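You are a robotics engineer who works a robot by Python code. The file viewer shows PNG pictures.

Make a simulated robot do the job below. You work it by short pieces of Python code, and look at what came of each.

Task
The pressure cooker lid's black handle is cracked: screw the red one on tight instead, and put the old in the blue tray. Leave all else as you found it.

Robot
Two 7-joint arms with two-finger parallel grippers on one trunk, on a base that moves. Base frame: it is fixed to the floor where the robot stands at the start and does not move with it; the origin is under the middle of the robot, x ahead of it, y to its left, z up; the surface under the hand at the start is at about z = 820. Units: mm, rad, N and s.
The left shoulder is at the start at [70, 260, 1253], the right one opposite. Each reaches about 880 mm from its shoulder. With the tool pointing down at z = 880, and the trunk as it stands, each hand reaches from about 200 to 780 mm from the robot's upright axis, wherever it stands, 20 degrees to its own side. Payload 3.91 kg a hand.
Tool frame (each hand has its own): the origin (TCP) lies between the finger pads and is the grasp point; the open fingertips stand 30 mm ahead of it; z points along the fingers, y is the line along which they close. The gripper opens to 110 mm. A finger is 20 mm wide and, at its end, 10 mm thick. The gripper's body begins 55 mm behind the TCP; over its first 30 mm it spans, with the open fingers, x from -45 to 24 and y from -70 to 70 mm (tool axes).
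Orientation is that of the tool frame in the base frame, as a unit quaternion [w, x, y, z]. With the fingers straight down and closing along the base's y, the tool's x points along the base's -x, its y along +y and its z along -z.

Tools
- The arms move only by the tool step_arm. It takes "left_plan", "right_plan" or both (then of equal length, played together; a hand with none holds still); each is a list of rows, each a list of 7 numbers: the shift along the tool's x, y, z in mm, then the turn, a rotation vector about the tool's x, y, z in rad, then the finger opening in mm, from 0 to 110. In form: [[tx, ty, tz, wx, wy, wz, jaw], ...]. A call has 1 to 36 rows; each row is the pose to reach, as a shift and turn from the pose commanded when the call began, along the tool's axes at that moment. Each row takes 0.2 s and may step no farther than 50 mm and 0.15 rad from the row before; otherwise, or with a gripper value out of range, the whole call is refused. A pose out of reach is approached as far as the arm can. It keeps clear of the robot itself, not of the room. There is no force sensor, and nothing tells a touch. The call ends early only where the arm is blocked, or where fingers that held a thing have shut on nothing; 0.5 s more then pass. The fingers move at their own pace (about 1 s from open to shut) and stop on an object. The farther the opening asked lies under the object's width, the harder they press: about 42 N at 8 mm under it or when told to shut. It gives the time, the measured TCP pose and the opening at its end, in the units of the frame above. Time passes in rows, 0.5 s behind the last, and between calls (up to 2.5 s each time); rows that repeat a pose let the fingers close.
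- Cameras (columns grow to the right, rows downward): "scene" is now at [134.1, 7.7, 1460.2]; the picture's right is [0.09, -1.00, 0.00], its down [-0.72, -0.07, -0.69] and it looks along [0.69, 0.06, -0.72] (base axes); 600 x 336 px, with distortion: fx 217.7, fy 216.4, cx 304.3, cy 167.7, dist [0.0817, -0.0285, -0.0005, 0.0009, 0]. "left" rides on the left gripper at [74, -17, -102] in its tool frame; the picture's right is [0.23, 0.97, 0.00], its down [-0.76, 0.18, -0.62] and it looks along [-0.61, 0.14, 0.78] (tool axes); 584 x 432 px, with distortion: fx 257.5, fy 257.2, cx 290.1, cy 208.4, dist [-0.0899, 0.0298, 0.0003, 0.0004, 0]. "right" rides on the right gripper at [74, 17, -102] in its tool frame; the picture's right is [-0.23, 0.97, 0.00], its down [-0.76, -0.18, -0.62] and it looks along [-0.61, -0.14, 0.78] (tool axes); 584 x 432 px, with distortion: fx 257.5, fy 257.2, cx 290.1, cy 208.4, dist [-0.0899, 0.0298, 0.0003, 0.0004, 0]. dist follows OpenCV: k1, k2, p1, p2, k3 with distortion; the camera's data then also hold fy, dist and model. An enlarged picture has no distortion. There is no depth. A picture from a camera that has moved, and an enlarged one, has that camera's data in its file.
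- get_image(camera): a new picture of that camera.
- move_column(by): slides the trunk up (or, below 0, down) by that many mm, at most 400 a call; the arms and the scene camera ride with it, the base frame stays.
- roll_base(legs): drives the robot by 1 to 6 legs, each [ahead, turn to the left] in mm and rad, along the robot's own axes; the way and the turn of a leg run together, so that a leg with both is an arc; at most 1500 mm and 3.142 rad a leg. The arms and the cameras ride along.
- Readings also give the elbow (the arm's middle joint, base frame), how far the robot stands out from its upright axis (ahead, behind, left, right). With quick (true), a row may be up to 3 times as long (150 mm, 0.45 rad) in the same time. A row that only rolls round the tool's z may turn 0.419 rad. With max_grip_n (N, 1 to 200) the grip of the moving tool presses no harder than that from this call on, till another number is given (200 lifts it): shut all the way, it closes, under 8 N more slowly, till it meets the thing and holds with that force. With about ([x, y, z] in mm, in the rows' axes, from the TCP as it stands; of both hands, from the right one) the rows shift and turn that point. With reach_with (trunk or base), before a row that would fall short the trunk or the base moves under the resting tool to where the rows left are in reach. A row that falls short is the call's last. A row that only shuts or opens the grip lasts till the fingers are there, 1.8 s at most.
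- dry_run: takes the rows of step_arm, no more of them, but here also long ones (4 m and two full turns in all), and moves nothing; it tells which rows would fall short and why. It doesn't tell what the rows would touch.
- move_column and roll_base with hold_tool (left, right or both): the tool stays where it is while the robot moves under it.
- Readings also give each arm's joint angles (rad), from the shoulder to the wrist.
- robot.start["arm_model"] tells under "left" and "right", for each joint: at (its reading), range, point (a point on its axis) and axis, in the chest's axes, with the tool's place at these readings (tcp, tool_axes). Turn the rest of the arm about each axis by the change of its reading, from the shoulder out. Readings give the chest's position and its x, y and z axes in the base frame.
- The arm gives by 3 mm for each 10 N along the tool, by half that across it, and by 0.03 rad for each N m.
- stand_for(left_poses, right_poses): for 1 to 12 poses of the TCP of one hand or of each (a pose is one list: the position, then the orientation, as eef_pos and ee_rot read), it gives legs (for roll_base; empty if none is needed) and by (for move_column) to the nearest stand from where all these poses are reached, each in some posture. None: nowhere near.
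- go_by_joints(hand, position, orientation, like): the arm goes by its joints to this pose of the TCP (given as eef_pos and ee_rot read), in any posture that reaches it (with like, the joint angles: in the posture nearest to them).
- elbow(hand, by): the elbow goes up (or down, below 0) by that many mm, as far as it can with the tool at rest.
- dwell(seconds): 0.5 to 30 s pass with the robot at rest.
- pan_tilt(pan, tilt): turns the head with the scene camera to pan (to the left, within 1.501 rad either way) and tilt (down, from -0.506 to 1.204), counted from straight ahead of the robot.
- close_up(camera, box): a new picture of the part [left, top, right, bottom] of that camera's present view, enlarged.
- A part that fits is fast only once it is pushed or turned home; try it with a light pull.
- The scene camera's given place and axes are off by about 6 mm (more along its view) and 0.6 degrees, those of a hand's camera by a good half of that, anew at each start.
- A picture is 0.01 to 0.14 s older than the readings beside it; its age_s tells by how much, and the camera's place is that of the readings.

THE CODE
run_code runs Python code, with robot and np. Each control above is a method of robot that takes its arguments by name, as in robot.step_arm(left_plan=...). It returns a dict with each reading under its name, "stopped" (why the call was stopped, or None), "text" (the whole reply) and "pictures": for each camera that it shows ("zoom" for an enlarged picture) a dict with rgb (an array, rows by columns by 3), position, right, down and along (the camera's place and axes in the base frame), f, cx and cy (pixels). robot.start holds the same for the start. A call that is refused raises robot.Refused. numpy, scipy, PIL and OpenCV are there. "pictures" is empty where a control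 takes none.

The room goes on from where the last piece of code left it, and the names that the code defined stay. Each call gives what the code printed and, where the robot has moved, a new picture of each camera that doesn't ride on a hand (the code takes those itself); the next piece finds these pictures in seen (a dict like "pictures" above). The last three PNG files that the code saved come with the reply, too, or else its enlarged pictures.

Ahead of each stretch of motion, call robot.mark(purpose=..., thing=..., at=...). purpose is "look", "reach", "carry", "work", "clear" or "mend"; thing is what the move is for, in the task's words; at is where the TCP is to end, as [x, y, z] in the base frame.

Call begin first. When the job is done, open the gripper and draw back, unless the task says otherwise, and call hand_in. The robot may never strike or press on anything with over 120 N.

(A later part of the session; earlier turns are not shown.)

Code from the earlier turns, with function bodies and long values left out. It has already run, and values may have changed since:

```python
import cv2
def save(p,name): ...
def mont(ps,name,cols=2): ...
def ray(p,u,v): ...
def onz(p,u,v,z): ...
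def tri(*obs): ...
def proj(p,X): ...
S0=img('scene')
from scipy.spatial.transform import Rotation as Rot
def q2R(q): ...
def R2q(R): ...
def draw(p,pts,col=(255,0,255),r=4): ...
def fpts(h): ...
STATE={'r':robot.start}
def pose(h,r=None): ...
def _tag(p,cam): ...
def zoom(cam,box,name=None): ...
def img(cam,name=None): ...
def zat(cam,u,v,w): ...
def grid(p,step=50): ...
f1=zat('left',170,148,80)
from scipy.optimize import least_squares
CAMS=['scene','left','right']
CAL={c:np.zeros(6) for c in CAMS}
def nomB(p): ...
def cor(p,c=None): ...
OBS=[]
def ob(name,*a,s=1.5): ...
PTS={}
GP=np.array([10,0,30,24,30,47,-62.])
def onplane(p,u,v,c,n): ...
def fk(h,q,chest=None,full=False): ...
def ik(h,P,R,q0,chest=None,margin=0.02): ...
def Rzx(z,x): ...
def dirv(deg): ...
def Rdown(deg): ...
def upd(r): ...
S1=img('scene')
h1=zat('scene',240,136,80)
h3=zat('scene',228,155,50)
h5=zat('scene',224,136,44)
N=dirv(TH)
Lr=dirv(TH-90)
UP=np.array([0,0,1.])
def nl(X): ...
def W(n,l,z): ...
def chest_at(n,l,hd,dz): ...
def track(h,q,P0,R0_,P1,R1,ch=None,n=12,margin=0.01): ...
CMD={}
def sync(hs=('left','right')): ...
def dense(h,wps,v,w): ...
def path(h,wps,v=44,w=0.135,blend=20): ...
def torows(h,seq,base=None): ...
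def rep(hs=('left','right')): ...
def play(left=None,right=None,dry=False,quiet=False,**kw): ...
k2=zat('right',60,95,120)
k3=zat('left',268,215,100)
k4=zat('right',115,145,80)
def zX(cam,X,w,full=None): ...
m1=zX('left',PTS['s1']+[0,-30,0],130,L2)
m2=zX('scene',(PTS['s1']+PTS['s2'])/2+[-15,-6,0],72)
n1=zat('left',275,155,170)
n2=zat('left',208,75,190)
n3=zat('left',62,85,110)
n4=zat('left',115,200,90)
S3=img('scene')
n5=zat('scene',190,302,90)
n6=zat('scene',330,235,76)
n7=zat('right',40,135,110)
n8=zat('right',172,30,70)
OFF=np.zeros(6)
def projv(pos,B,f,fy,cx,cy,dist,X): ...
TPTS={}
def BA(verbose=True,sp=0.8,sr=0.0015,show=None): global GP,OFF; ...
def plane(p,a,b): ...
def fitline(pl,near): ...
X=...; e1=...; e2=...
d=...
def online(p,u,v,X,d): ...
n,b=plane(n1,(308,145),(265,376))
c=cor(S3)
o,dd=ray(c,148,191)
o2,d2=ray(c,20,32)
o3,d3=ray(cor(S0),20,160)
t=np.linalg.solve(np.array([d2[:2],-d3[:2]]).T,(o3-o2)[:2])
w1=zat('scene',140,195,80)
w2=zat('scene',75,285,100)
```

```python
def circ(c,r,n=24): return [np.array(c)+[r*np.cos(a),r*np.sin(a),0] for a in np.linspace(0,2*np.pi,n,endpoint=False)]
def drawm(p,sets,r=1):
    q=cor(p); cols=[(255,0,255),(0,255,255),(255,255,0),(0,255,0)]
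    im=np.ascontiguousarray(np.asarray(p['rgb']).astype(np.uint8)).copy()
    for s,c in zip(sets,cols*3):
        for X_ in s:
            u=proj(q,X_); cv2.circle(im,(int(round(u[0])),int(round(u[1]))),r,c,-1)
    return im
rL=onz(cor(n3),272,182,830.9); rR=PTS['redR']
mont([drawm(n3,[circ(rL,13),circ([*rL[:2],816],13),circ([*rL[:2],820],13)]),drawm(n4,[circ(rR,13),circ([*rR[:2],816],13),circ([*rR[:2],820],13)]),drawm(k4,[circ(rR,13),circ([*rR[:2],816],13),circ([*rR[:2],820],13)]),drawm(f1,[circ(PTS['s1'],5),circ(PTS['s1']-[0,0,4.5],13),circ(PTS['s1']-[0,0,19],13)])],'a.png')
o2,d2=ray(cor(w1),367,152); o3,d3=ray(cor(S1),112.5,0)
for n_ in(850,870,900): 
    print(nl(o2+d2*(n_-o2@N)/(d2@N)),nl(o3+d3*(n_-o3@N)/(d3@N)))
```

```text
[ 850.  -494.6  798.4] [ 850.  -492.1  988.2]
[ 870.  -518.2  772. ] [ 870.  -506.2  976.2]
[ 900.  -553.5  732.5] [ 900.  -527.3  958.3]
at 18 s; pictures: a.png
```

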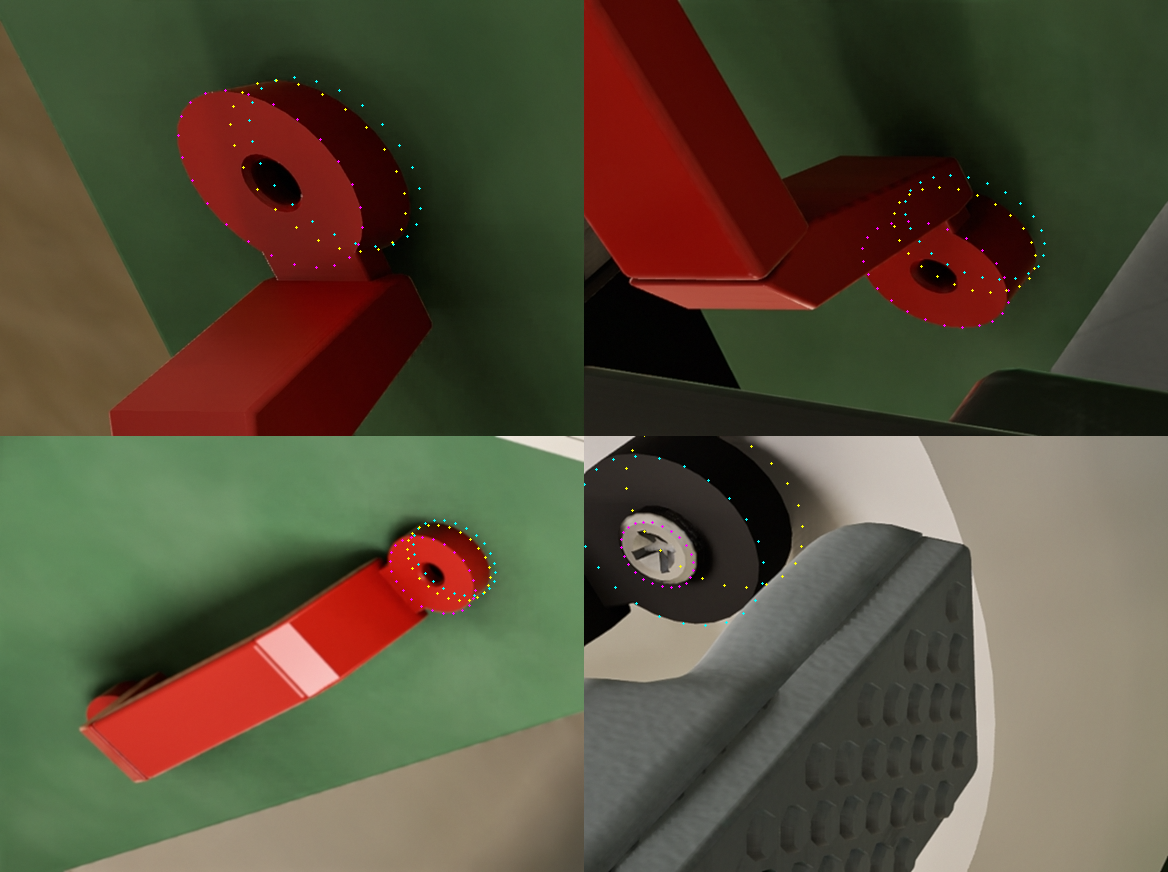

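```python
robot.mark(purpose='reach',thing='screwdriver',at=[360,334,852])
r=play(path('left',[([359.5,334.3,854],Rdown(110),46)],v=30))
L4=img('left'); p1=zat('left',290,150,260); p2=zat('scene',180,285,80); mont([L4,p1,p2],'a.png')
n,b=None,None
```

```text
left t 19.5 [359.  333.8 852.4] dP [-0.5 -0.5 -1.6] dR [ 0.002 -0.004 -0.001] w 47.0 q [ 1.07  1.18 -2.12  2.04 -0.66 -0.58  0.8 ] elb [ 459. -347. 1276.]
at 20 s; pictures: scene, a.png
```

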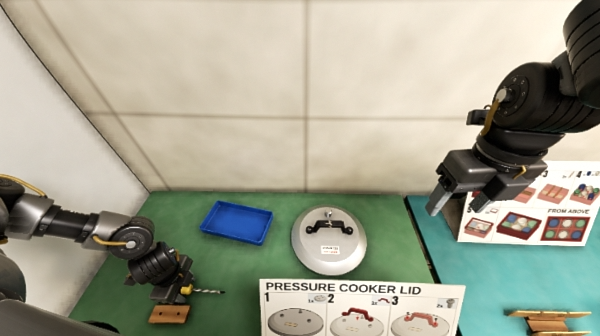

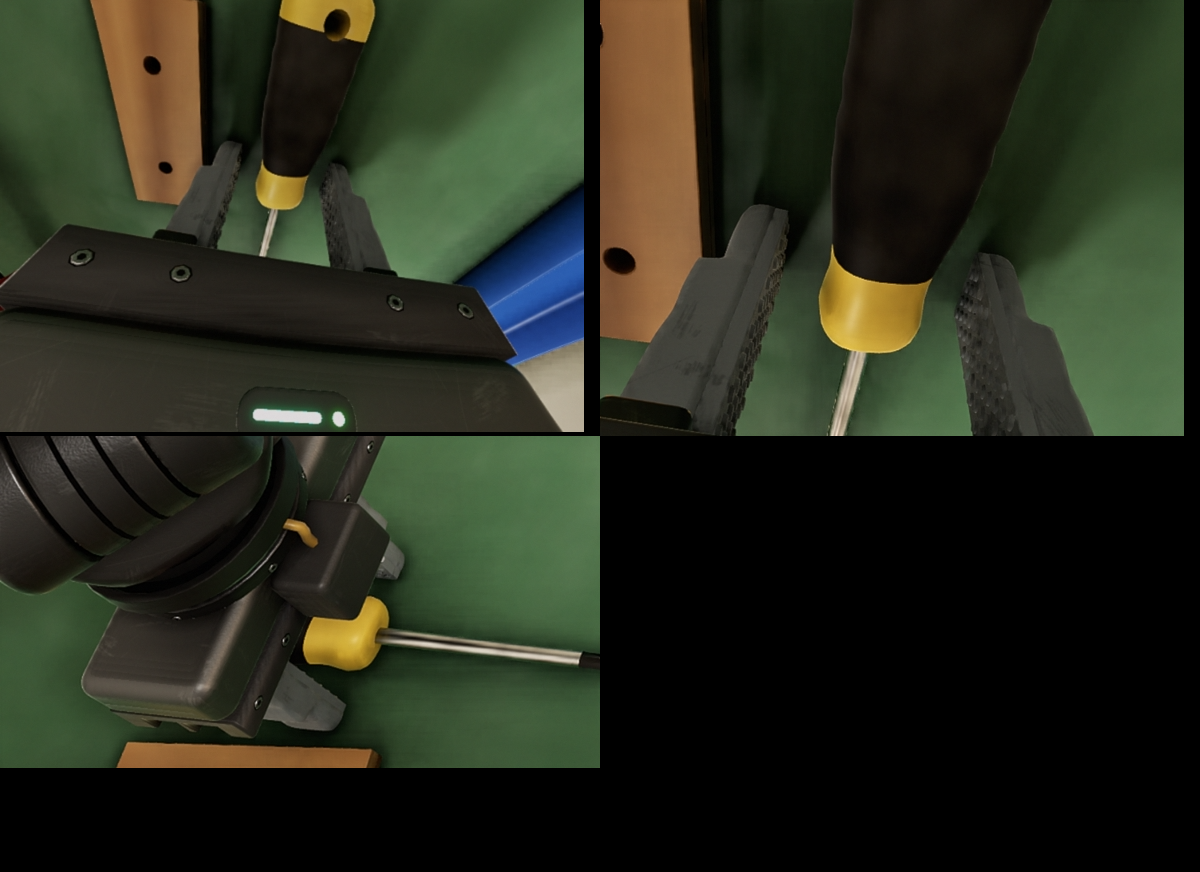

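```python
p3=zat('left',160,125,230)
def grip(h,j,**kw): return play(**{h:[(CMD[h][0],CMD[h][1],j)]},**kw)
SDPICK=(CMD['left'][0].copy(),CMD['left'][1].copy())
r=grip('left',0)
p4=zat('left',295,130,340); mont([p3,p4],'a.png')
def sim(h,seq,q=None,every=3):
    q=np.array(STATE['r'][h+'_joint angles']) if q is None else q
    for i,(P,R,j) in enumerate(seq):
        q,e=ik(h,P,R,q,margin=0.01)
        if i%every==0 or i==len(seq)-1 or e>1:
            pts=fk(h,q,None,True)[2]; print(i,nl(P).round(),q.round(2),e,'elb',nl(pts[3]).round(),'wr',nl(pts[5]).round())
    return q
zL=dirv(-50); RH=Rzx(zL,UP); PH=W(630,195,1130)
Rm=Rzx(-UP+0.45*dirv(10),dirv(25))
pl=path('left',[(SDPICK[0]+[0,0,70],None),(W(600,-60,1040),Rm),(PH,RH)])
sim('left',pl); play(pl,dry=True)
```

```text
left t 20.5 [359.1 333.9 852.3] dP [-0.4 -0.4 -1.7] dR [ 0.002 -0.004 -0.001] w 26.5 q [ 1.07  1.18 -2.12  2.04 -0.66 -0.58  0.8 ] elb [ 459. -347. 1276.]
0 [ 463. -163.  866.] [ 1.1   1.2  -2.1   2.08 -0.71 -0.58  0.83] 0.0 elb [ 454. -352. 1284.] wr [ 463. -163. 1056.]
3 [ 480. -150.  938.] [ 1.23  1.25 -1.99  2.28 -1.03 -0.6   0.89] 0.0 elb [ 454. -359. 1312.] wr [ 470. -146. 1128.]
6 [ 517. -123.  970.] [ 1.35  1.15 -2.    2.35 -1.15 -0.67  0.71] 0.0 elb [ 487. -335. 1322.] wr [ 484. -116. 1156.]
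9 [ 554.  -95. 1001.] [ 1.43  1.09 -1.97  2.39 -1.21 -0.71  0.43] 0.0 elb [ 507. -319. 1334.] wr [ 498.  -94. 1182.]
12 [ 590.  -67. 1032.] [ 1.45  1.09 -1.85  2.38 -1.21 -0.7   0.01] 0.0 elb [ 510. -317. 1340.] wr [ 518.  -81. 1207.]
15 [ 605.  -14. 1056.] [ 1.35  1.16 -1.78  2.42 -0.82 -0.84 -0.56] 0.0 elb [ 489. -335. 1327.] wr [ 505.  -68. 1208.]
18 [ 613.   49. 1078.] [ 1.08  1.19 -1.73  2.4  -0.04 -0.79 -1.46] 0.0 elb [ 462. -348. 1290.] wr [ 499.  -55. 1190.]
21 [ 620.  111. 1100.] [ 0.95  1.1  -1.7   2.3   0.3  -0.48 -1.92] 0.0 elb [ 472. -327. 1254.] wr [ 518.  -36. 1164.]
24 [ 628.  174. 1123.] [ 0.94  0.96 -1.67  2.12  0.37 -0.11 -2.12] 0.0 elb [ 498. -290. 1227.] wr [ 558.   -2. 1137.]
26 [ 630.  195. 1130.] [ 0.94  0.91 -1.65  2.04  0.37  0.02 -2.17] 0.0 elb [ 508. -273. 1219.] wr [ 576.   13. 1130.]
27 rows: every row is in reach
at 21 s; pictures: scene, a.png
```

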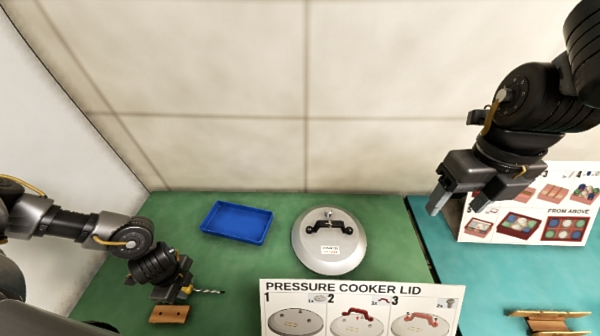

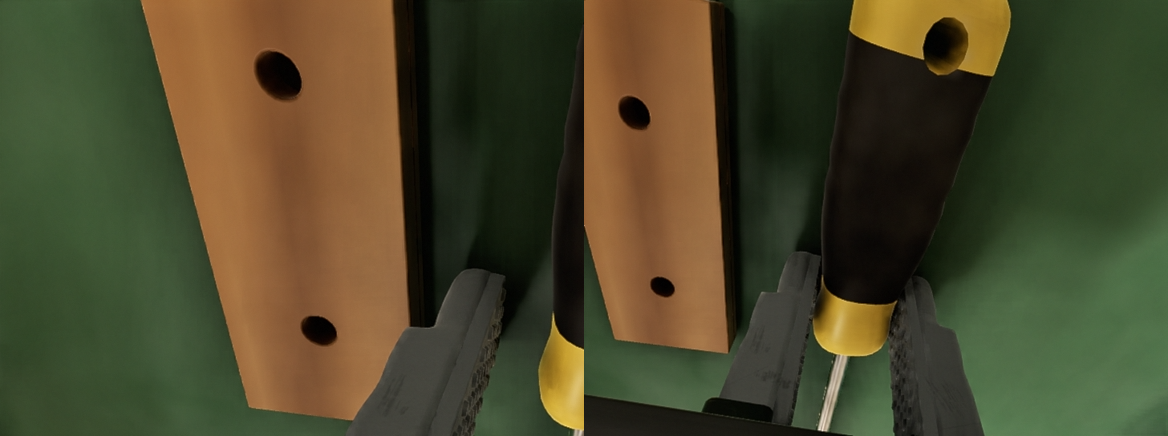

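```python
ob('h1',(p3,278,75),s=2); ob('h2',(p3,319,331),s=2)
RH=Rzx(zL-0.064*UP,UP); PH=W(625,200,1110)
pl=path('left',[(SDPICK[0]+[0,0,70],None),(W(600,-60,1040),Rm),(PH,RH)])
PA=PH+20*RH[:,2]
pr=[tuple(CMD['right'])]*14+path('right',[([PA[0],PA[1],1266],Rdown(40),56)],v=28)
print(len(pl),len(pr)); sim('right',pr,every=9)
t=robot.dry_run(left_plan=torows('left',pl),right_plan=torows('right',(pr+[pr[-1]]*9)[:len(pl)]))['text']; print(t)
if 'every row is in reach' in t:
    robot.mark(purpose='carry',thing='screwdriver',at=PH.round().tolist())
    play(pl,pr)
    L5=img('left');R5=img('right');S5=img('scene'); q1=zX('scene',PA,130,S5); q2=zX('right',PA+[0,0,20],240,R5); mont([L5,R5,q1,q2],'a.png')
```

```text
27 27
0 [ 496.  467. 1266.] [ 2.23  0.49 -1.9   2.16 -1.24  0.47 -0.27] 0.0 elb [ 367.  671. 1578.] wr [ 495.  467. 1456.]
9 [ 496.  467. 1266.] [ 2.23  0.49 -1.9   2.16 -1.24  0.47 -0.27] 0.0 elb [ 367.  671. 1578.] wr [ 495.  467. 1456.]
18 [ 545.  376. 1266.] [ 2.15  0.23 -1.82  1.92 -1.27  0.49 -0.29] 0.0 elb [ 425.  586. 1571.] wr [ 545.  376. 1456.]
26 [ 631.  219. 1266.] [ 2.06 -0.27 -1.81  1.17 -1.42  0.58 -0.65] 0.0 elb [ 467.  402. 1534.] wr [ 630.  219. 1456.]
every row is in reach
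left t 26.4 [ 652.2   64.1 1108.4] dP [-0.7 -1.7 -1.6] dR [ 0.    -0.006  0.004] w 26.5 q [ 0.87  0.89 -1.57  2.04  0.28 -0.02 -2.2 ] elb [ 499. -272. 1205.]
right t 26.4 [ 664.6   52.8 1264.2] dP [-1.1  2.3 -1.8] dR [ 0.001 -0.004 -0.004] w 57.0 q [ 2.15 -0.29 -1.97  1.24 -1.21  0.7  -0.53] elb [ 453.  397. 1559.]
at 26 s; pictures: scene, a.png
```

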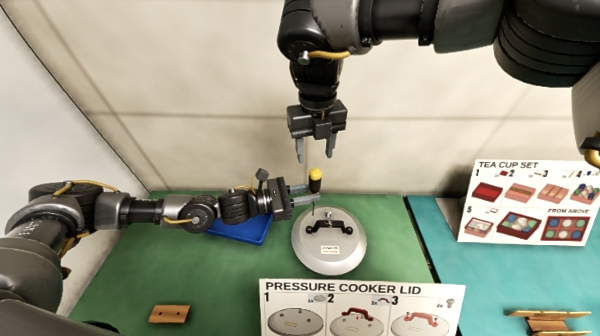

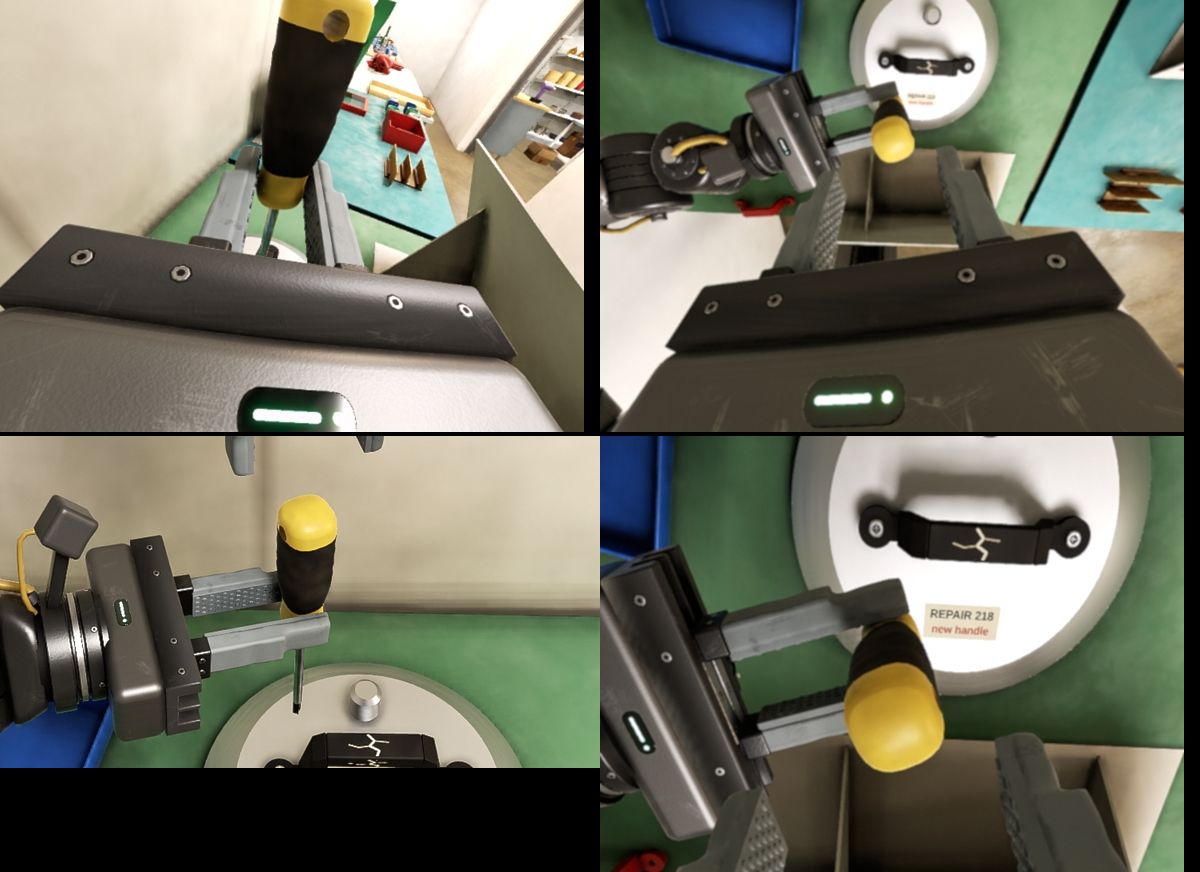

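```python
q3=zX('right',PTS['s1'],40,R5); q4=zX('right',PTS['s2'],40,R5); q5=zX('scene',PA+[0,0,-60],70,S5); q6=zX('scene',PA+[0,0,60],70,S5)
mont([q3,q4,q5,q6],'a.png')
PL,RL=pose('left')
def sdmodel(C,a,u):  # C neck-end centre, a tip direction
    v=np.cross(a,u); out=[C+a*s for s in np.arange(10,104,15.5)]
    for s,r in((-86,17),(-54,16.8),(-25,13.2)):
        out+=[C+a*s+r*(np.cos(t)*u+np.sin(t)*v) for t in np.linspace(0,2*np.pi,20,endpoint=False)]
    return out+[C-105*a]
a_=RL@np.array([-0.998,0,0.064]); C_=PL+RL@np.array([-14,0,21.5]); u_=RL[:,1]; print(C_,a_)
q7=zat('left',295,130,340); q8=zat('right',293,135,110)
m=[sdmodel(C_,a_,u_)]
mont([drawm(q7,m),drawm(q8,m),drawm(q5,m),drawm(q6,m)],'b.png')
```

```text
[ 665.577   48.404 1093.137] [ 0.006  0.    -1.   ]
at 26 s; pictures: a.png, b.png
```

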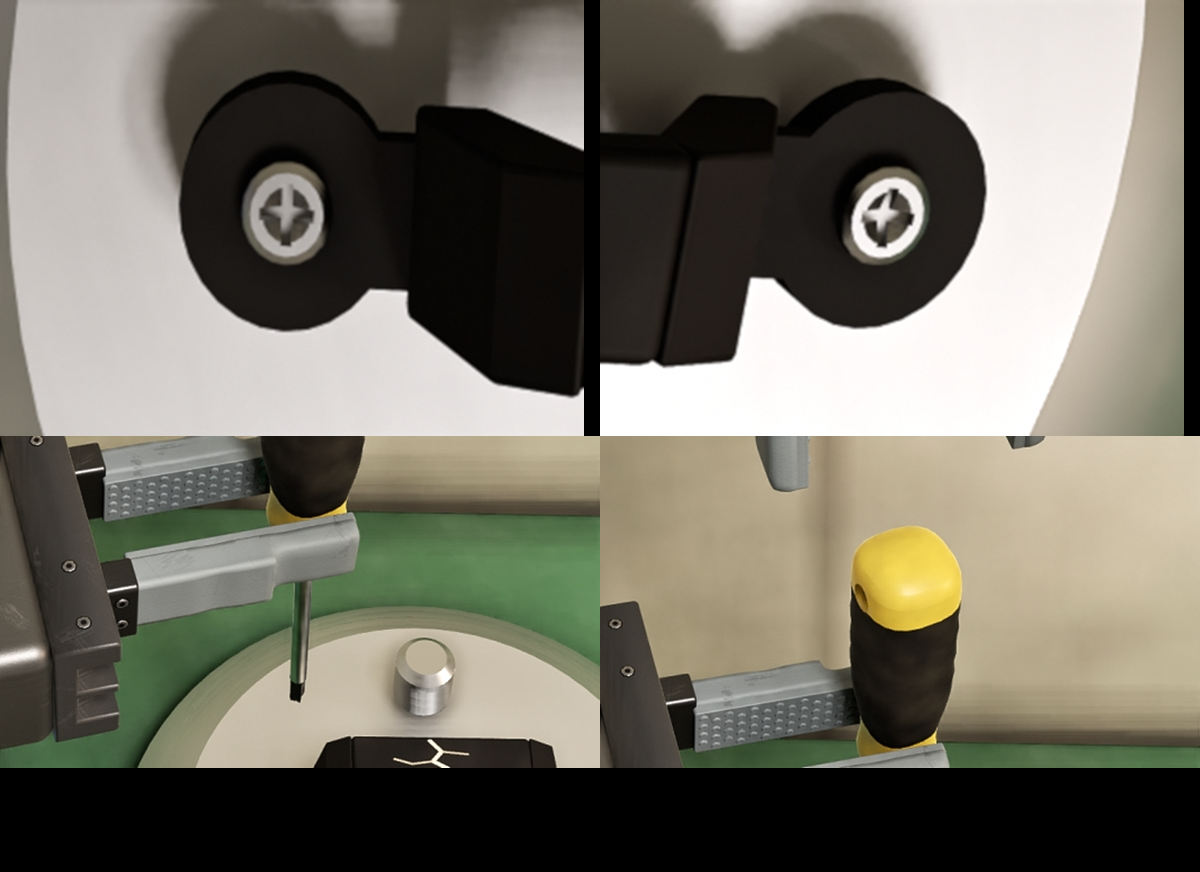

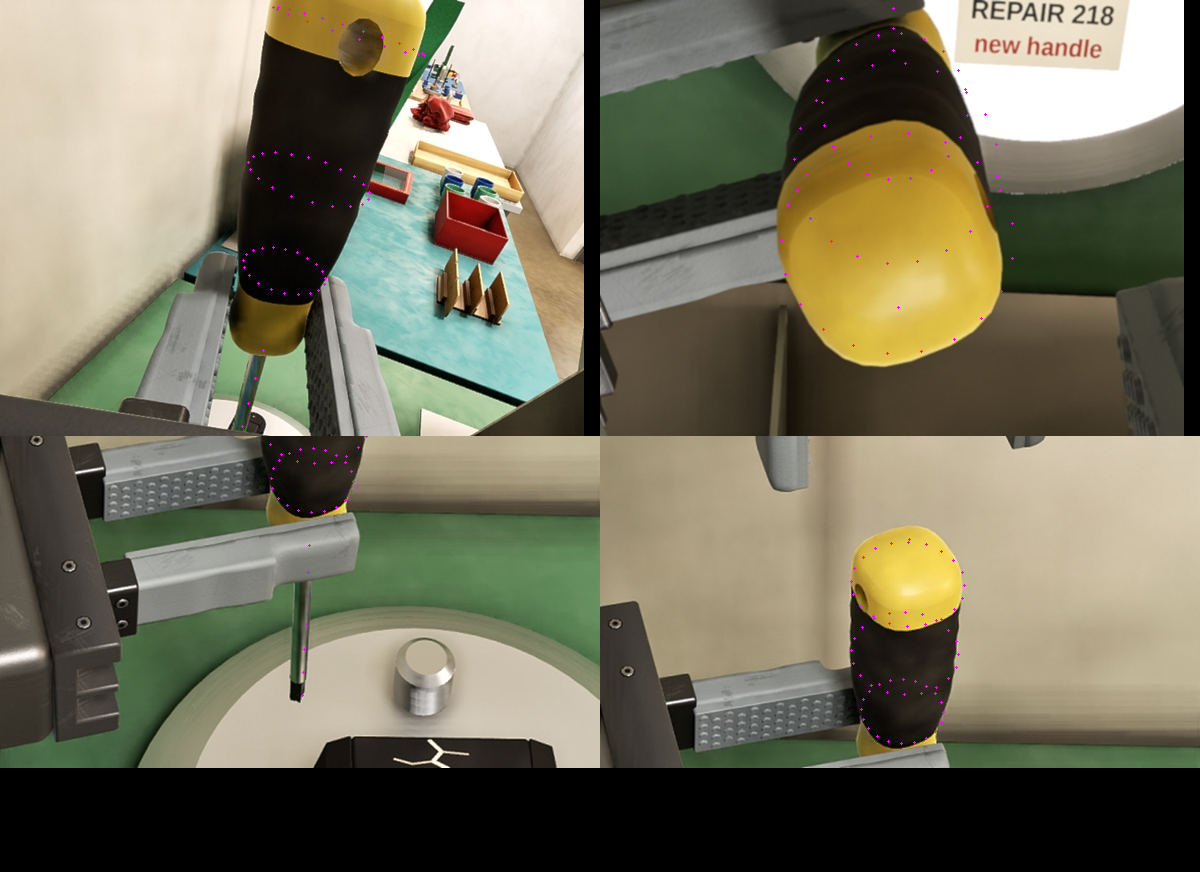

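```python
ob('s1',(q3,285,214),s=3); ob('s2',(q4,286,218),s=3); ob('lab3',(q8,355,62),s=2); ob('lab4',(q8,519,70),s=2)
ob(('B','left',0,1),(q5,68,130)); ob(('B','left',1,1),(q5,84,187)); ob(('B','left',0,-1),(q6,27,235)); ob(('B','left',1,-1),(q6,15,187))
ob(('B','left',1,-1),(q2,40,164)); ob(('B','left',0,-1),(q2,66,221)); ob(('B','left',0,1),(q2,120,336))
robot.mark(purpose='reach',thing='screwdriver',at=[665,50,1158])
play(right=path('right',[(CMD['right'][0]+[-0.2,-3.2,-106],None)],v=30))
q9=zat('left',305,110,300); q10=zat('right',300,170,260); q11=zX('scene',PA+[0,0,40],80); mont([q9,q10,q11],'a.png')
BA(show=['s1','s2','h1','h2'])
```

```text
right t 28.0 [ 664.8   49.4 1159.2] dP [-0.7  2.1 -0.8] dR [ 0.001 -0.004 -0.004] w 57.0 q [ 1.95 -0.28 -2.01  1.32 -1.13  0.48 -0.46] elb [ 483.  404. 1495.]
scene [ 5.7 -4.4  2. ] [ 0.47 -0.21  0.05]
left [3.2 0.4 4.9] [-0.08  0.14 -0.12]
right [ 0.9 -2.7 -1.7] [-0.1  -0.04 -0.22]
grip [  9.7   0.8  29.6  23.4  25.3  46.  -64.5] off [-0.321 -0.212 -0.142 -0.     0.    -0.001] cost 32.3 133
{'s1': [671.8, 64.2, 886.4], 's2': [729.1, -63.6, 885.9], 'h1': [283.6, 352.0, 832.3], 'h2': [303.7, 306.1, 832.4]} {}
  big crack left 0.0 [-0.6  2.9]
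at 28 s; pictures: scene, a.png
```

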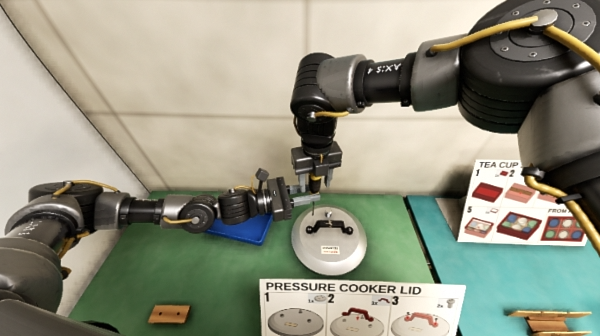

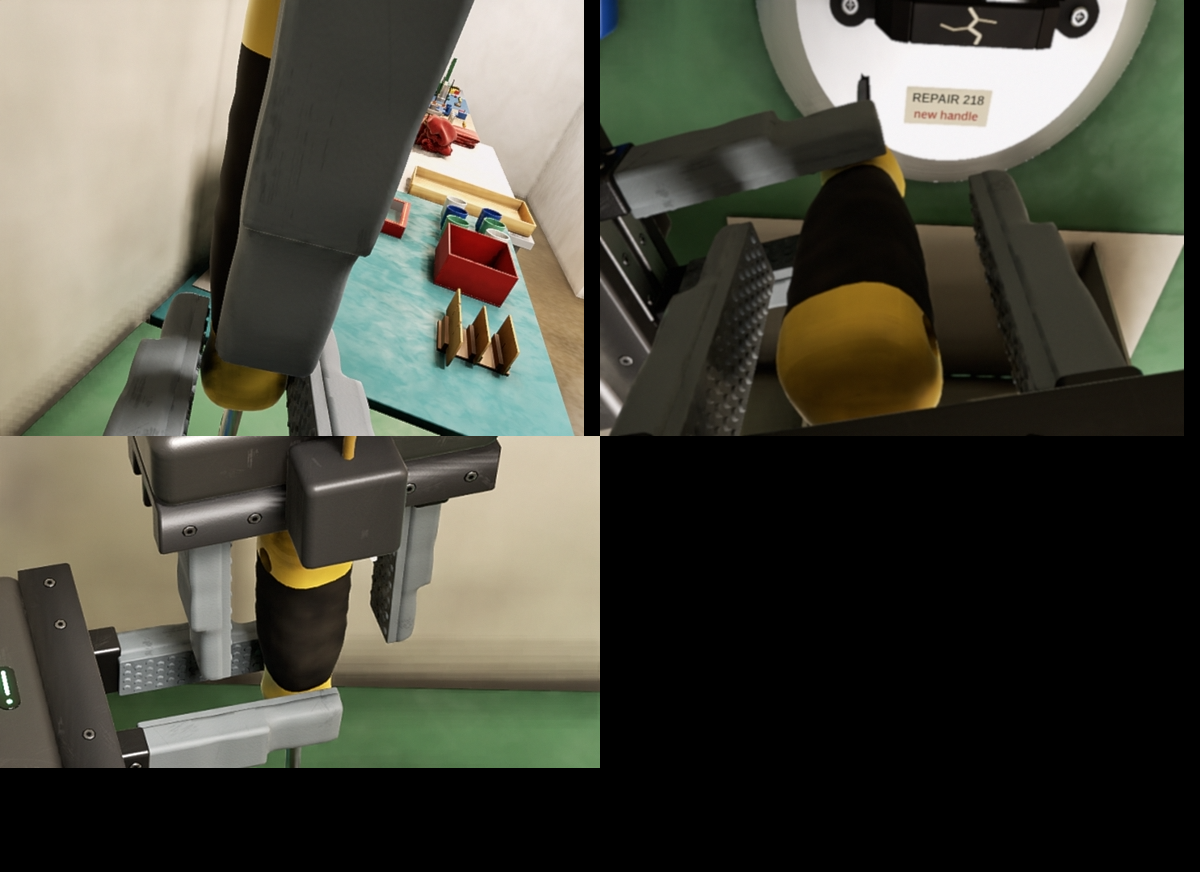

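```python
PL,RL=pose('left');PR,RR=pose('right')
for zf in(-22,):
    for uv in((244,225),(374,255),(279,0),(473,0)): print(zf,(RL.T@(onplane(cor(q9),*uv,PL+zf*RL[:,2],RL[:,2])-PL)).round(1))
for uv in((217,350),(320,365)): print((RL.T@(onplane(cor(q9),*uv,PL-15*RL[:,2],RL[:,2])-PL)).round(1))
for uv in((257,360),(243,425),(236,270),(325,280),(266,40),(410,76)): print('sd',(RL.T@(onplane(cor(q7),*uv,PL+20*RL[:,2],RL[:,2])-PL)).round(1))
for uv in((265,77),(264,97),(222,182),(305,175),(178,350),(342,365),(203,230),(318,230)): print('in right',(RR.T@(onplane(cor(q10),*uv,PR,RR[:,0])-PR)).round(1))
T,e=tri((cor(q10),265,76),(cor(q5),296,265)); print(T,e,RR.T@(T-PR))
```

```text
-22 [ 47.8 -12.3 -22. ]
-22 [ 48.    9.3 -22. ]
-22 [ 74.9 -13.7 -22. ]
-22 [ 80.3   9.2 -22. ]
[ 19.9 -12.3 -15. ]
[ 21.2   9.4 -15. ]
sd [-25.   -2.1  20. ]
sd [-61.1  -1.1  20. ]
sd [  9.3 -15.4  20. ]
sd [12.2 12.6 20. ]
sd [ 67.2 -17.9  20. ]
sd [68.4 16.5 20. ]
in right [ -0.   -1.6 173.7]
in right [ -0.   -1.8 144.9]
in right [ -0.  -15.6  68.4]
in right [ 0.  12.3 60.7]
in right [ -0.  -20.  -12.2]
in right [  0.   15.3 -24.8]
in right [  0.  -19.3  38.9]
in right [-0.  14.1 26.4]
[665.32   50.734 986.569] [0.51, 0.51] [  0.603  -0.928 172.634]
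at 28 s; pictures: none, as the robot has not moved
```

```python
P,R,_=CMD['right']; P2=P+R@np.array([-0.2,-1.9,0])
play(right=[(P2,R,45),(P2,R,0)])
HO={'right':(P2.copy(),R.copy()),'left':(CMD['left'][0].copy(),CMD['left'][1].copy())}
if 27<STATE['r']['right_width']<37:
    P,R,_=CMD['left']
    robot.mark(purpose='clear',thing='screwdriver',at=(P-70*R[:,2]).round().tolist())
    CMD['left'][2]=50; pl=path('left',[(P-55*R[:,2]-[0,0,5],None,50),(P-70*R[:,2]-[0,0,75],None,50)],v=30,blend=12)
    play([(P,R,50)]+pl)
    L6=img('left');R6=img('right'); PR,RR=pose('right'); T=PR+172.5*RR[:,2]
    r1=zX('left',T+[0,0,10],90,L6); r2=zX('right',T,60,R6); mont([L6,R6,r1,r2],'a.png')
```

```text
right t 29.0 [ 663.5   50.8 1157.8] dP [-0.7  2.2 -2.2] dR [-0.004 -0.006 -0.004] w 28.3 q [ 1.95 -0.28 -2.01  1.32 -1.13  0.48 -0.46] elb [ 482.  407. 1494.]
left t 31.5 [ 608.1  118.8 1038.4] dP [ 0.1 -0.5 -1.1] dR [-0.002 -0.004  0.006] w 50.2 q [ 0.72  0.98 -1.63  1.93  0.39  0.21 -2.28] elb [ 461. -302. 1195.]
at 32 s; pictures: scene, a.png
```

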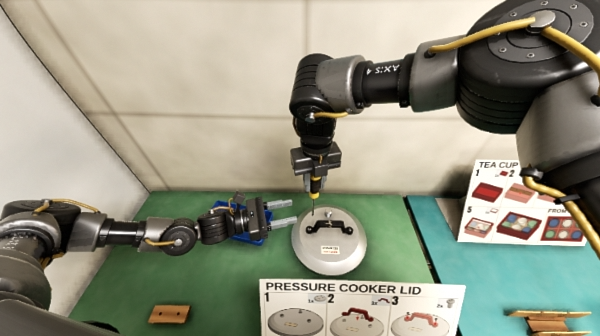

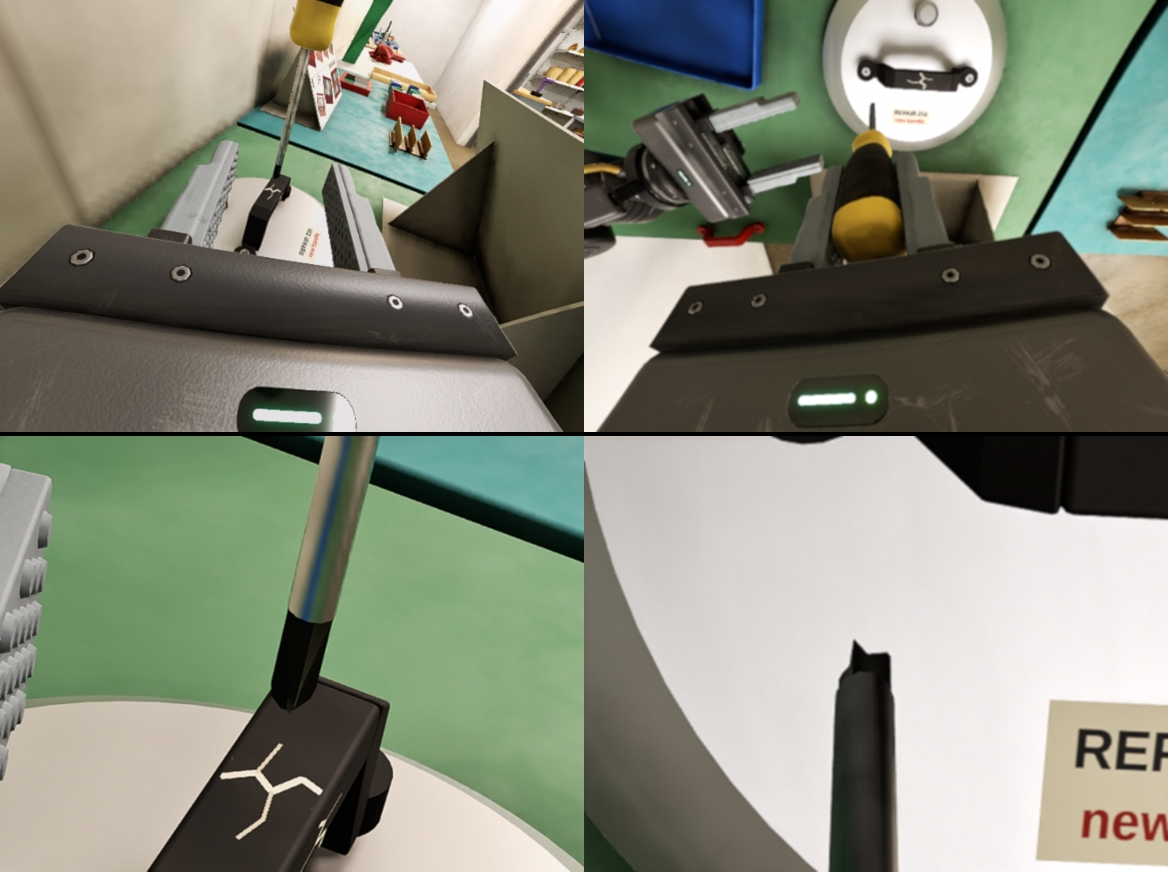

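```python
def gam(p,g=0.5): return (255*(np.asarray(p['rgb'] if isinstance(p,dict) else p)/255.)**g).astype(np.uint8)
r3=zX('left',T+[0,0,8],40,L6); r4=zX('right',T+[0,0,5],24,R6); r5=zX('scene',T+[0,0,8],16); r6=zat('left',300,100,260)
mont([gam(r3),gam(r4),gam(r5),r6],'a.png')
print(r3['f'],r4['f'],r5['f'])
```

```text
3723.1 3723.1 3477.8
at 32 s; pictures: a.png
```

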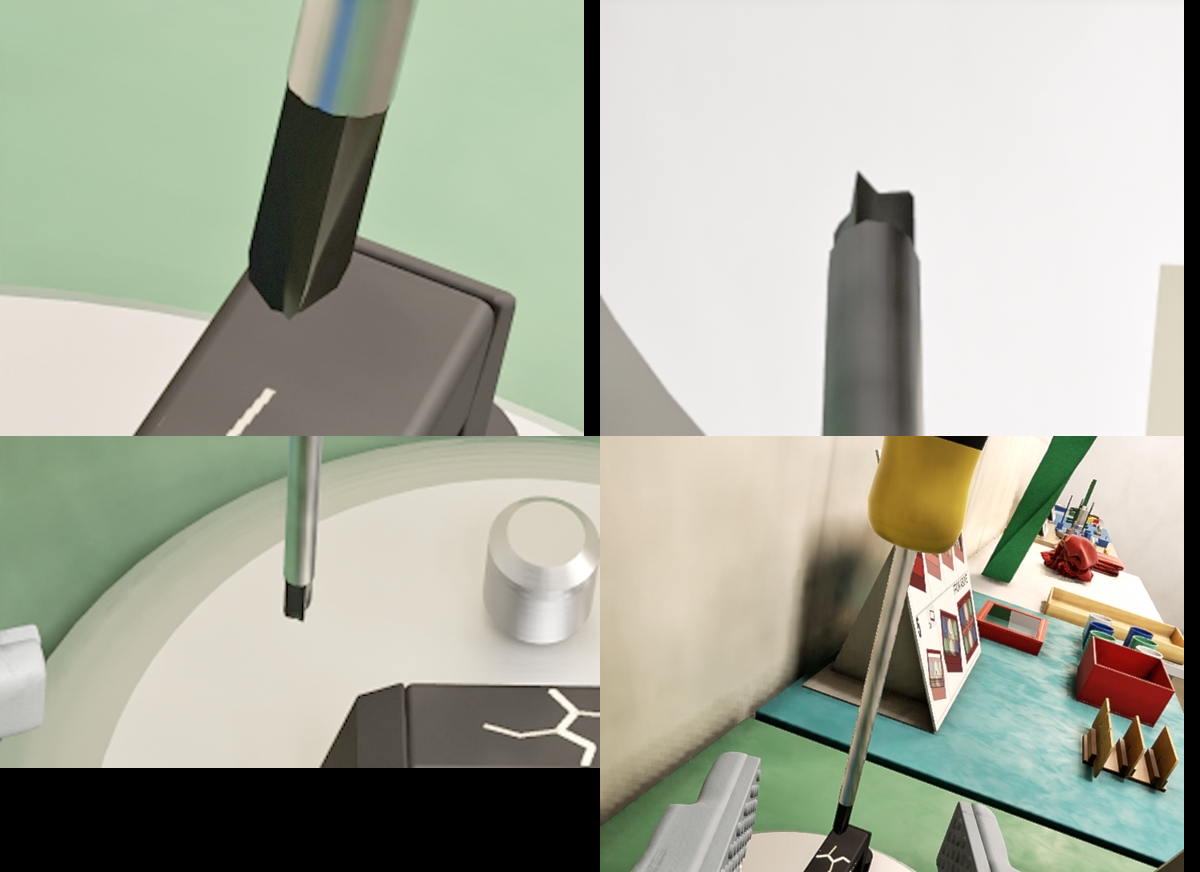

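```python
PL,RL=pose('left');PR,RR=pose('right')
X,d,e1,e2=fitline([plane(r6,(303,115),(246,368)),plane(r4,(274,430),(274,255)),plane(r5,(305,5),(300,148))],T)
if d[2]>0:d=-d
print('axis in tool',RR.T@(X-PR),RR.T@d,e1,e2)
X2,d2,_,_=fitline([plane(r6,(303,115),(246,368)),plane(r4,(274,430),(274,255))],T)
print(RR.T@(X2-PR),RR.T@d2)
for uv in((289,318),(249,278),(349,280),(339,98)): print(uv,online(r3,*uv,X,d))
Tp=X+d*online(r3,289,318,X,d)[0]; print('tip',Tp,RR.T@(Tp-PR))
w=[RR.T@(onz(cor(r4),*uv,Tp[2]+3)-PR) for uv in((259,171),(313,193))]; print(w); dd=w[1]-w[0]; print('chord',np.linalg.norm(dd),'wing az tool',np.degrees(np.arctan2(dd[1],dd[0]))-135)
def az(p,a,b,z):
    v=onz(cor(p),*b,z)-onz(cor(p),*a,z); return round(float(np.degrees(np.arctan2(v[1],v[0]))),1),round(float(np.linalg.norm(v)),1)
print('s1',az(q3,(258,213),(313,216),886),az(q3,(285,246),(287,184),886))
print('s2',az(q4,(260,215),(314,220),886),az(q4,(281,247),(291,188),886))
```

```text
axis in tool [ -1.146  -1.073 172.469] [-0.013 -0.01   1.   ] [-0.   0.5  0.5] [-0.     0.005  0.005]
[ -1.066  -1.595 172.464] [ 0.012  0.015 -1.   ]
(289, 318) (np.float64(-1.7), 0.1)
(249, 278) (np.float64(-3.9), 2.9)
(349, 280) (np.float64(-5.4), 2.9)
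(339, 98) (np.float64(-17.4), 0.0)
tip [663.252  50.061 986.525] [ -1.124  -1.056 170.77 ]
[array([  3.582,  -1.516, 167.774]), array([  1.311,   1.809, 167.794])]
chord 4.026266011246269 wing az tool -10.673800699106025
s1 (-65.8, 6.6) (24.1, 6.5)
s2 (-67.7, 6.8) (27.0, 6.4)
at 32 s; pictures: none, as the robot has not moved
```

```python
rep()
TIP=np.array([-1.0,-1.0,170.8])
def tipw(): P,R=pose('right'); return P+R@TIP
PSI=-78.
Rn=Rdown(PSI); off=pose('right')[0]-CMD['right'][0]
Pn=PTS['s1']+[0,0,50]-Rn@TIP-off
H0=dict(cmd=[x.copy() if hasattr(x,'copy') else x for x in CMD['right']],rd=pose('right'))
robot.mark(purpose='reach',thing='left screw',at=(Pn-[0,0,53]).round().tolist())
play(right=path('right',[(Pn,Rn)]))
L7=img('left');R7=img('right');T=tipw()
t1=zX('left',T+[0,0,8],40,L7); t2=zX('right',T+[0,0,-20],40,R7); t3=zX('scene',T+[0,0,-15],30); t4=zX('left',T+[0,0,55],200,L7)
mont([gam(t1),gam(t2),t3,t4],'a.png')
```

```text
left t 31.5 [ 608.1  118.8 1038.4] dP [ 0.1 -0.5 -1.1] dR [-0.002 -0.004  0.006] w 50.2 q [ 0.72  0.98 -1.63  1.93  0.39  0.21 -2.28] elb [ 461. -302. 1195.]
right t 31.5 [ 663.8   50.7 1157.3] dP [-0.4  2.1 -2.7] dR [-0.004 -0.006 -0.004] w 28.3 q [ 1.95 -0.28 -2.01  1.32 -1.13  0.48 -0.46] elb [ 483.  407. 1490.]
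right t 35.6 [ 670.5   64.2 1108.4] dP [-0.9  3.2 -1.5] dR [-0.001 -0.002  0.   ] w 28.3 q [ 1.78 -0.32 -1.96  1.16 -1.23  0.36  1.48] elb [ 497.  394. 1433.]
at 36 s; pictures: scene, a.png
```

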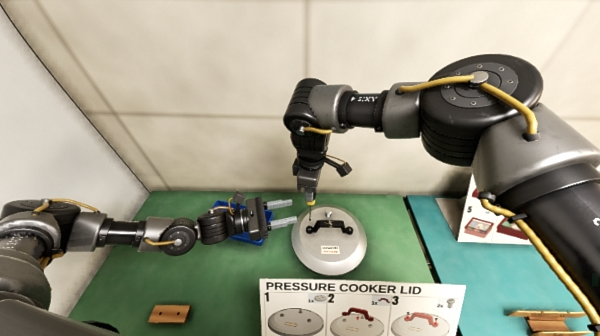

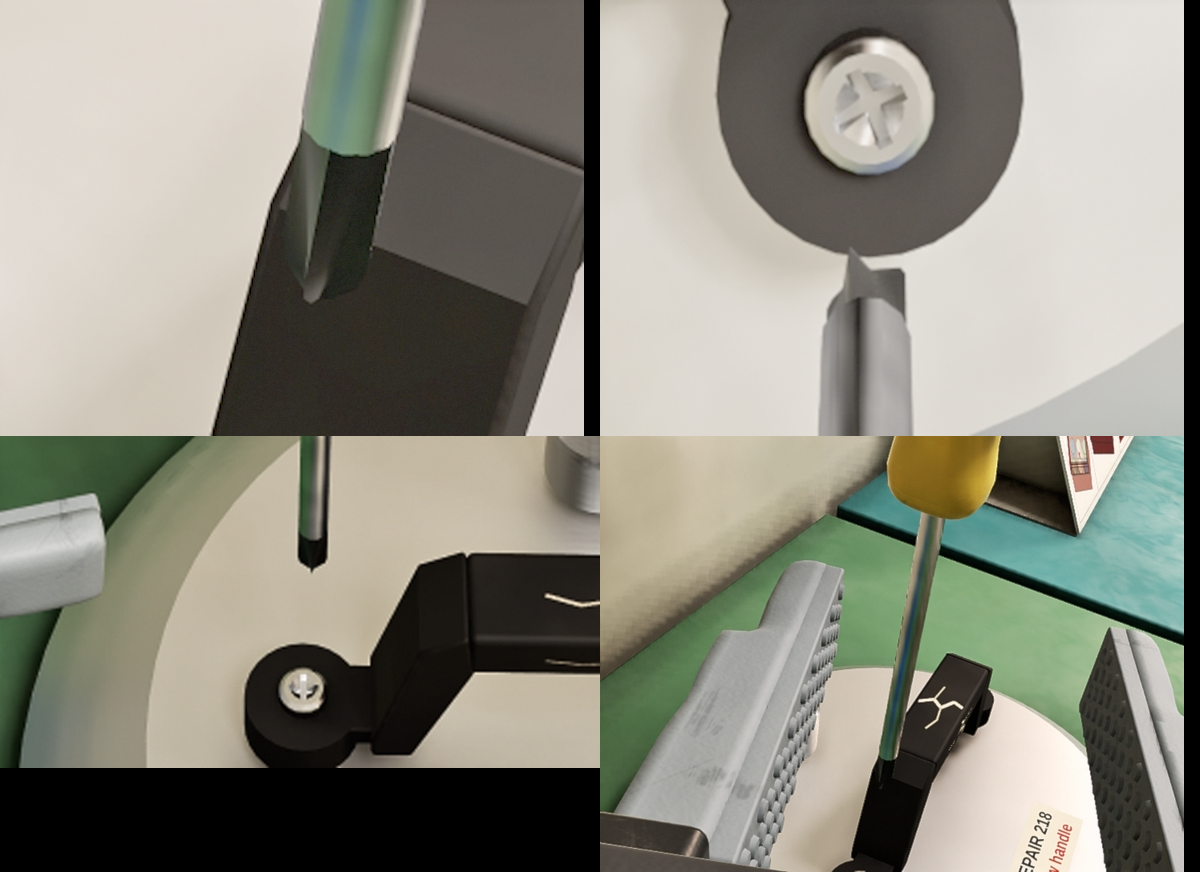

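```python
Ta,ea=tri((cor(r3),289,318),(cor(r5),296,180)); Tb,eb=tri((cor(t1),312,301),(cor(t3),312,131))
print(Ta,ea,Tb,eb)
for nm,(Pa,Ra),(Pb,Rb) in(('cmd',H0['cmd'][:2],CMD['right'][:2]),('read',H0['rd'],pose('right'))):
    # lateral-only constraints from each camera
    A=[];b=[]
    for pa,ua,pb,ub in((r3,(289,318),t1,(312,301)),(r5,(296,180),t3,(312,131))):
        Xa=onz(cor(pa),*ua,986.5); Xb=onz(cor(pb),*ub,986.5+Pb[2]-Pa[2])
        o,dd=ray(cor(pb),*ub); n=np.cross(dd,UP); n/=np.linalg.norm(n)
        rhs=(Xb-Xa)-(Pb+170.8*Rb[:,2]-Pa-170.8*Ra[:,2]); print(nm,rhs,n@rhs)
        A.append(n@(Rb-Ra)[:,:2]); b.append(n@rhs)
    print(nm,'ecc',np.linalg.solve(A,b))
def boxdist(P,R,pts,jaw=0):
    q=(np.array(pts)-P)@R; out=[]
    for lo,hi in(([-10,-jaw/2-15,-55],[10,jaw/2+15,30]),([-45,-72,-125],[30,72,-55]),([45,-42,-135],[100,10,-80]),([-50,-50,-240],[50,50,-125])):
        out.append(np.linalg.norm(np.maximum(0,np.maximum(np.array(lo)-q,q-np.array(hi))),axis=1).min())
    return np.round(out)
f_=dirv(-46); pt=np.radians(50); RS=Rzx(f_*np.cos(pt)-UP*np.sin(pt),UP)
PS=W(555,260,0)-11.6*f_+[0,0,892]
pl=path('left',[(PS-50*f_+[0,0,75],RS,0),(PS+[0,0,15],RS,0),(PS,RS,0)],v=30,blend=14)
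shaft=[T+[0,0,z] for z in range(-50,200,5)]
cardp=[W(414-0.64*(1083-z),l,z) for l in range(104,300,10) for z in range(900,1084,10)]+[W(450-0.4*(z-820),l,z) for l in(170,) for z in range(820,1000,10)]
for P,R,j in pl: print(nl(P).round(),boxdist(P,R,shaft,j),boxdist(P,R,cardp,j))
sim('left',pl); play(pl,dry=True)
```

```text
[663.845  50.521 987.245] [0.88, 0.88] [671.423  62.734 937.207] [0.72, 0.72]
cmd [ 0.501 -0.017 -0.   ] -0.37293106687301225
cmd [ 0.156 -0.184 -0.   ] 0.22996825254081255
cmd ecc [-0.079 -0.291]
read [ 1.014 -0.839  0.004] -0.23973562697264017
read [ 0.761 -2.161  0.004] 2.2877984705920014
read ecc [ 0.623 -1.309]
[ 601.  137. 1035.] [ 49. 131. 148. 198.] [140.  99. 162. 126.]
[ 591.  147. 1025.] [ 42. 121. 130. 185.] [134.  87. 149. 111.]
[ 579.  158. 1013.] [ 38. 108. 107. 167.] [129.  71. 134.  93.]
[ 568.  169. 1002.] [ 43.  95.  85. 147.] [124.  56. 121.  77.]
[556. 181. 990.] [ 55.  81.  68. 129.] [121.  45. 110.  61.]
[545. 191. 979.] [ 69.  70.  59. 113.] [118.  38. 103.  46.]
[537. 203. 965.] [82. 60. 58. 98.] [119.  34.  97.  32.]
[540. 220. 945.] [85. 46. 58. 83.] [117.  45. 100.  29.]
[546. 237. 923.] [85. 33. 58. 69.] [118.  50. 110.  29.]
[550. 247. 902.] [85. 29. 58. 62.] [118.  48. 120.  32.]
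[551. 249. 892.] [85. 28. 58. 61.] [115.  45. 124.  37.]
0 [ 601.  137. 1035.] [ 0.74  0.99 -1.63  1.96  0.35  0.15 -2.29] 0.0 elb [ 463. -304. 1198.] wr [ 546.  -44. 1056.]
3 [ 568.  169. 1002.] [ 0.85  0.92 -1.67  2.12  0.06 -0.35 -2.21] 0.0 elb [ 491. -280. 1201.] wr [ 514.   10. 1090.]
6 [537. 203. 965.] [ 1.02  0.69 -1.75  2.15 -0.4  -0.74 -1.77] 0.0 elb [ 549. -200. 1204.] wr [ 493.   86. 1108.]
9 [550. 247. 902.] [ 0.94  0.54 -1.77  1.89 -0.31 -0.68 -1.86] 0.0 elb [ 548. -149. 1166.] wr [ 507.  133. 1048.]
10 [551. 249. 892.] [ 0.93  0.52 -1.78  1.86 -0.28 -0.66 -1.88] 0.0 elb [ 546. -145. 1162.] wr [ 508.  135. 1038.]
11 rows: every row is in reach
at 36 s; pictures: scene
```

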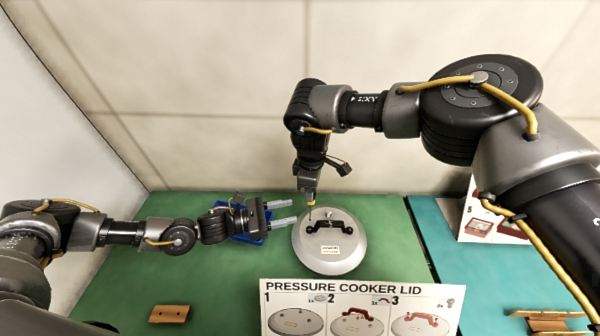

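```python
TIP=np.array([-0.1,-0.3,170.8])
def tipc(): return CMD['right'][0]+CMD['right'][1]@TIP
OFFR=Tb-tipc(); print('true minus cmd',OFFR)
def atip(T,psi): R=Rdown(psi); return (np.array(T,float)-R@TIP,R,0.)
f_=dirv(-52); RS=Rzx(f_*np.cos(pt)-UP*np.sin(pt),UP); PS=W(558,250,0)-11.6*f_+[0,0,892.5]
pl=path('left',[(PS-30*Lr+[0,0,70],RS,0),(PS+[0,0,6],RS,0)],v=30,blend=14)+[(PS+[0,0,2],RS,0),(PS,RS,0)]
print(np.min([boxdist(P,R,shaft,j) for P,R,j in pl],0),np.min([boxdist(P,R,cardp,j) for P,R,j in pl],0))
pr=path('right',[atip(PTS['s1']+[0,0,6]-OFFR,PSI)],v=6)
robot.mark(purpose='reach',thing='pressure cooker lid (to steady it)',at=PS.round().tolist())
play(pl,pr)
def look(X,name='a.png',wl=60,wr=30):
    global LF,RF,SF,vl,vr,vs
    LF=img('left');RF=img('right');SF=img('scene')
    vl=zX('left',X,wl,LF); vr=zX('right',X,wr,RF); vs=zX('scene',X,24,SF)
    mont([gam(vl,.7),gam(vr,.7),gam(vs,.7),LF],name)
look(PTS['s1']+[0,0,3])
```

```text
true minus cmd [-0.245  1.621 -1.92 ]
[30. 20. 38. 54.] [118.  51. 121.  55.]
left t 38.1 [604.1   1.9 893.8] dP [-0.2 -0.5  1.3] dR [ 0.    -0.005  0.006] w 0.0 q [ 0.98  0.55 -1.82  1.85 -0.3  -0.55 -1.93] elb [ 554. -152. 1176.]
right t 38.1 [ 669.8   64.2 1063.7] dP [-2.   1.8 -1.4] dR [-0.001 -0.002  0.   ] w 28.3 q [ 1.69 -0.34 -2.    1.12 -1.19  0.31  1.46] elb [ 499.  388. 1401.]
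at 38 s; pictures: scene, a.png
```

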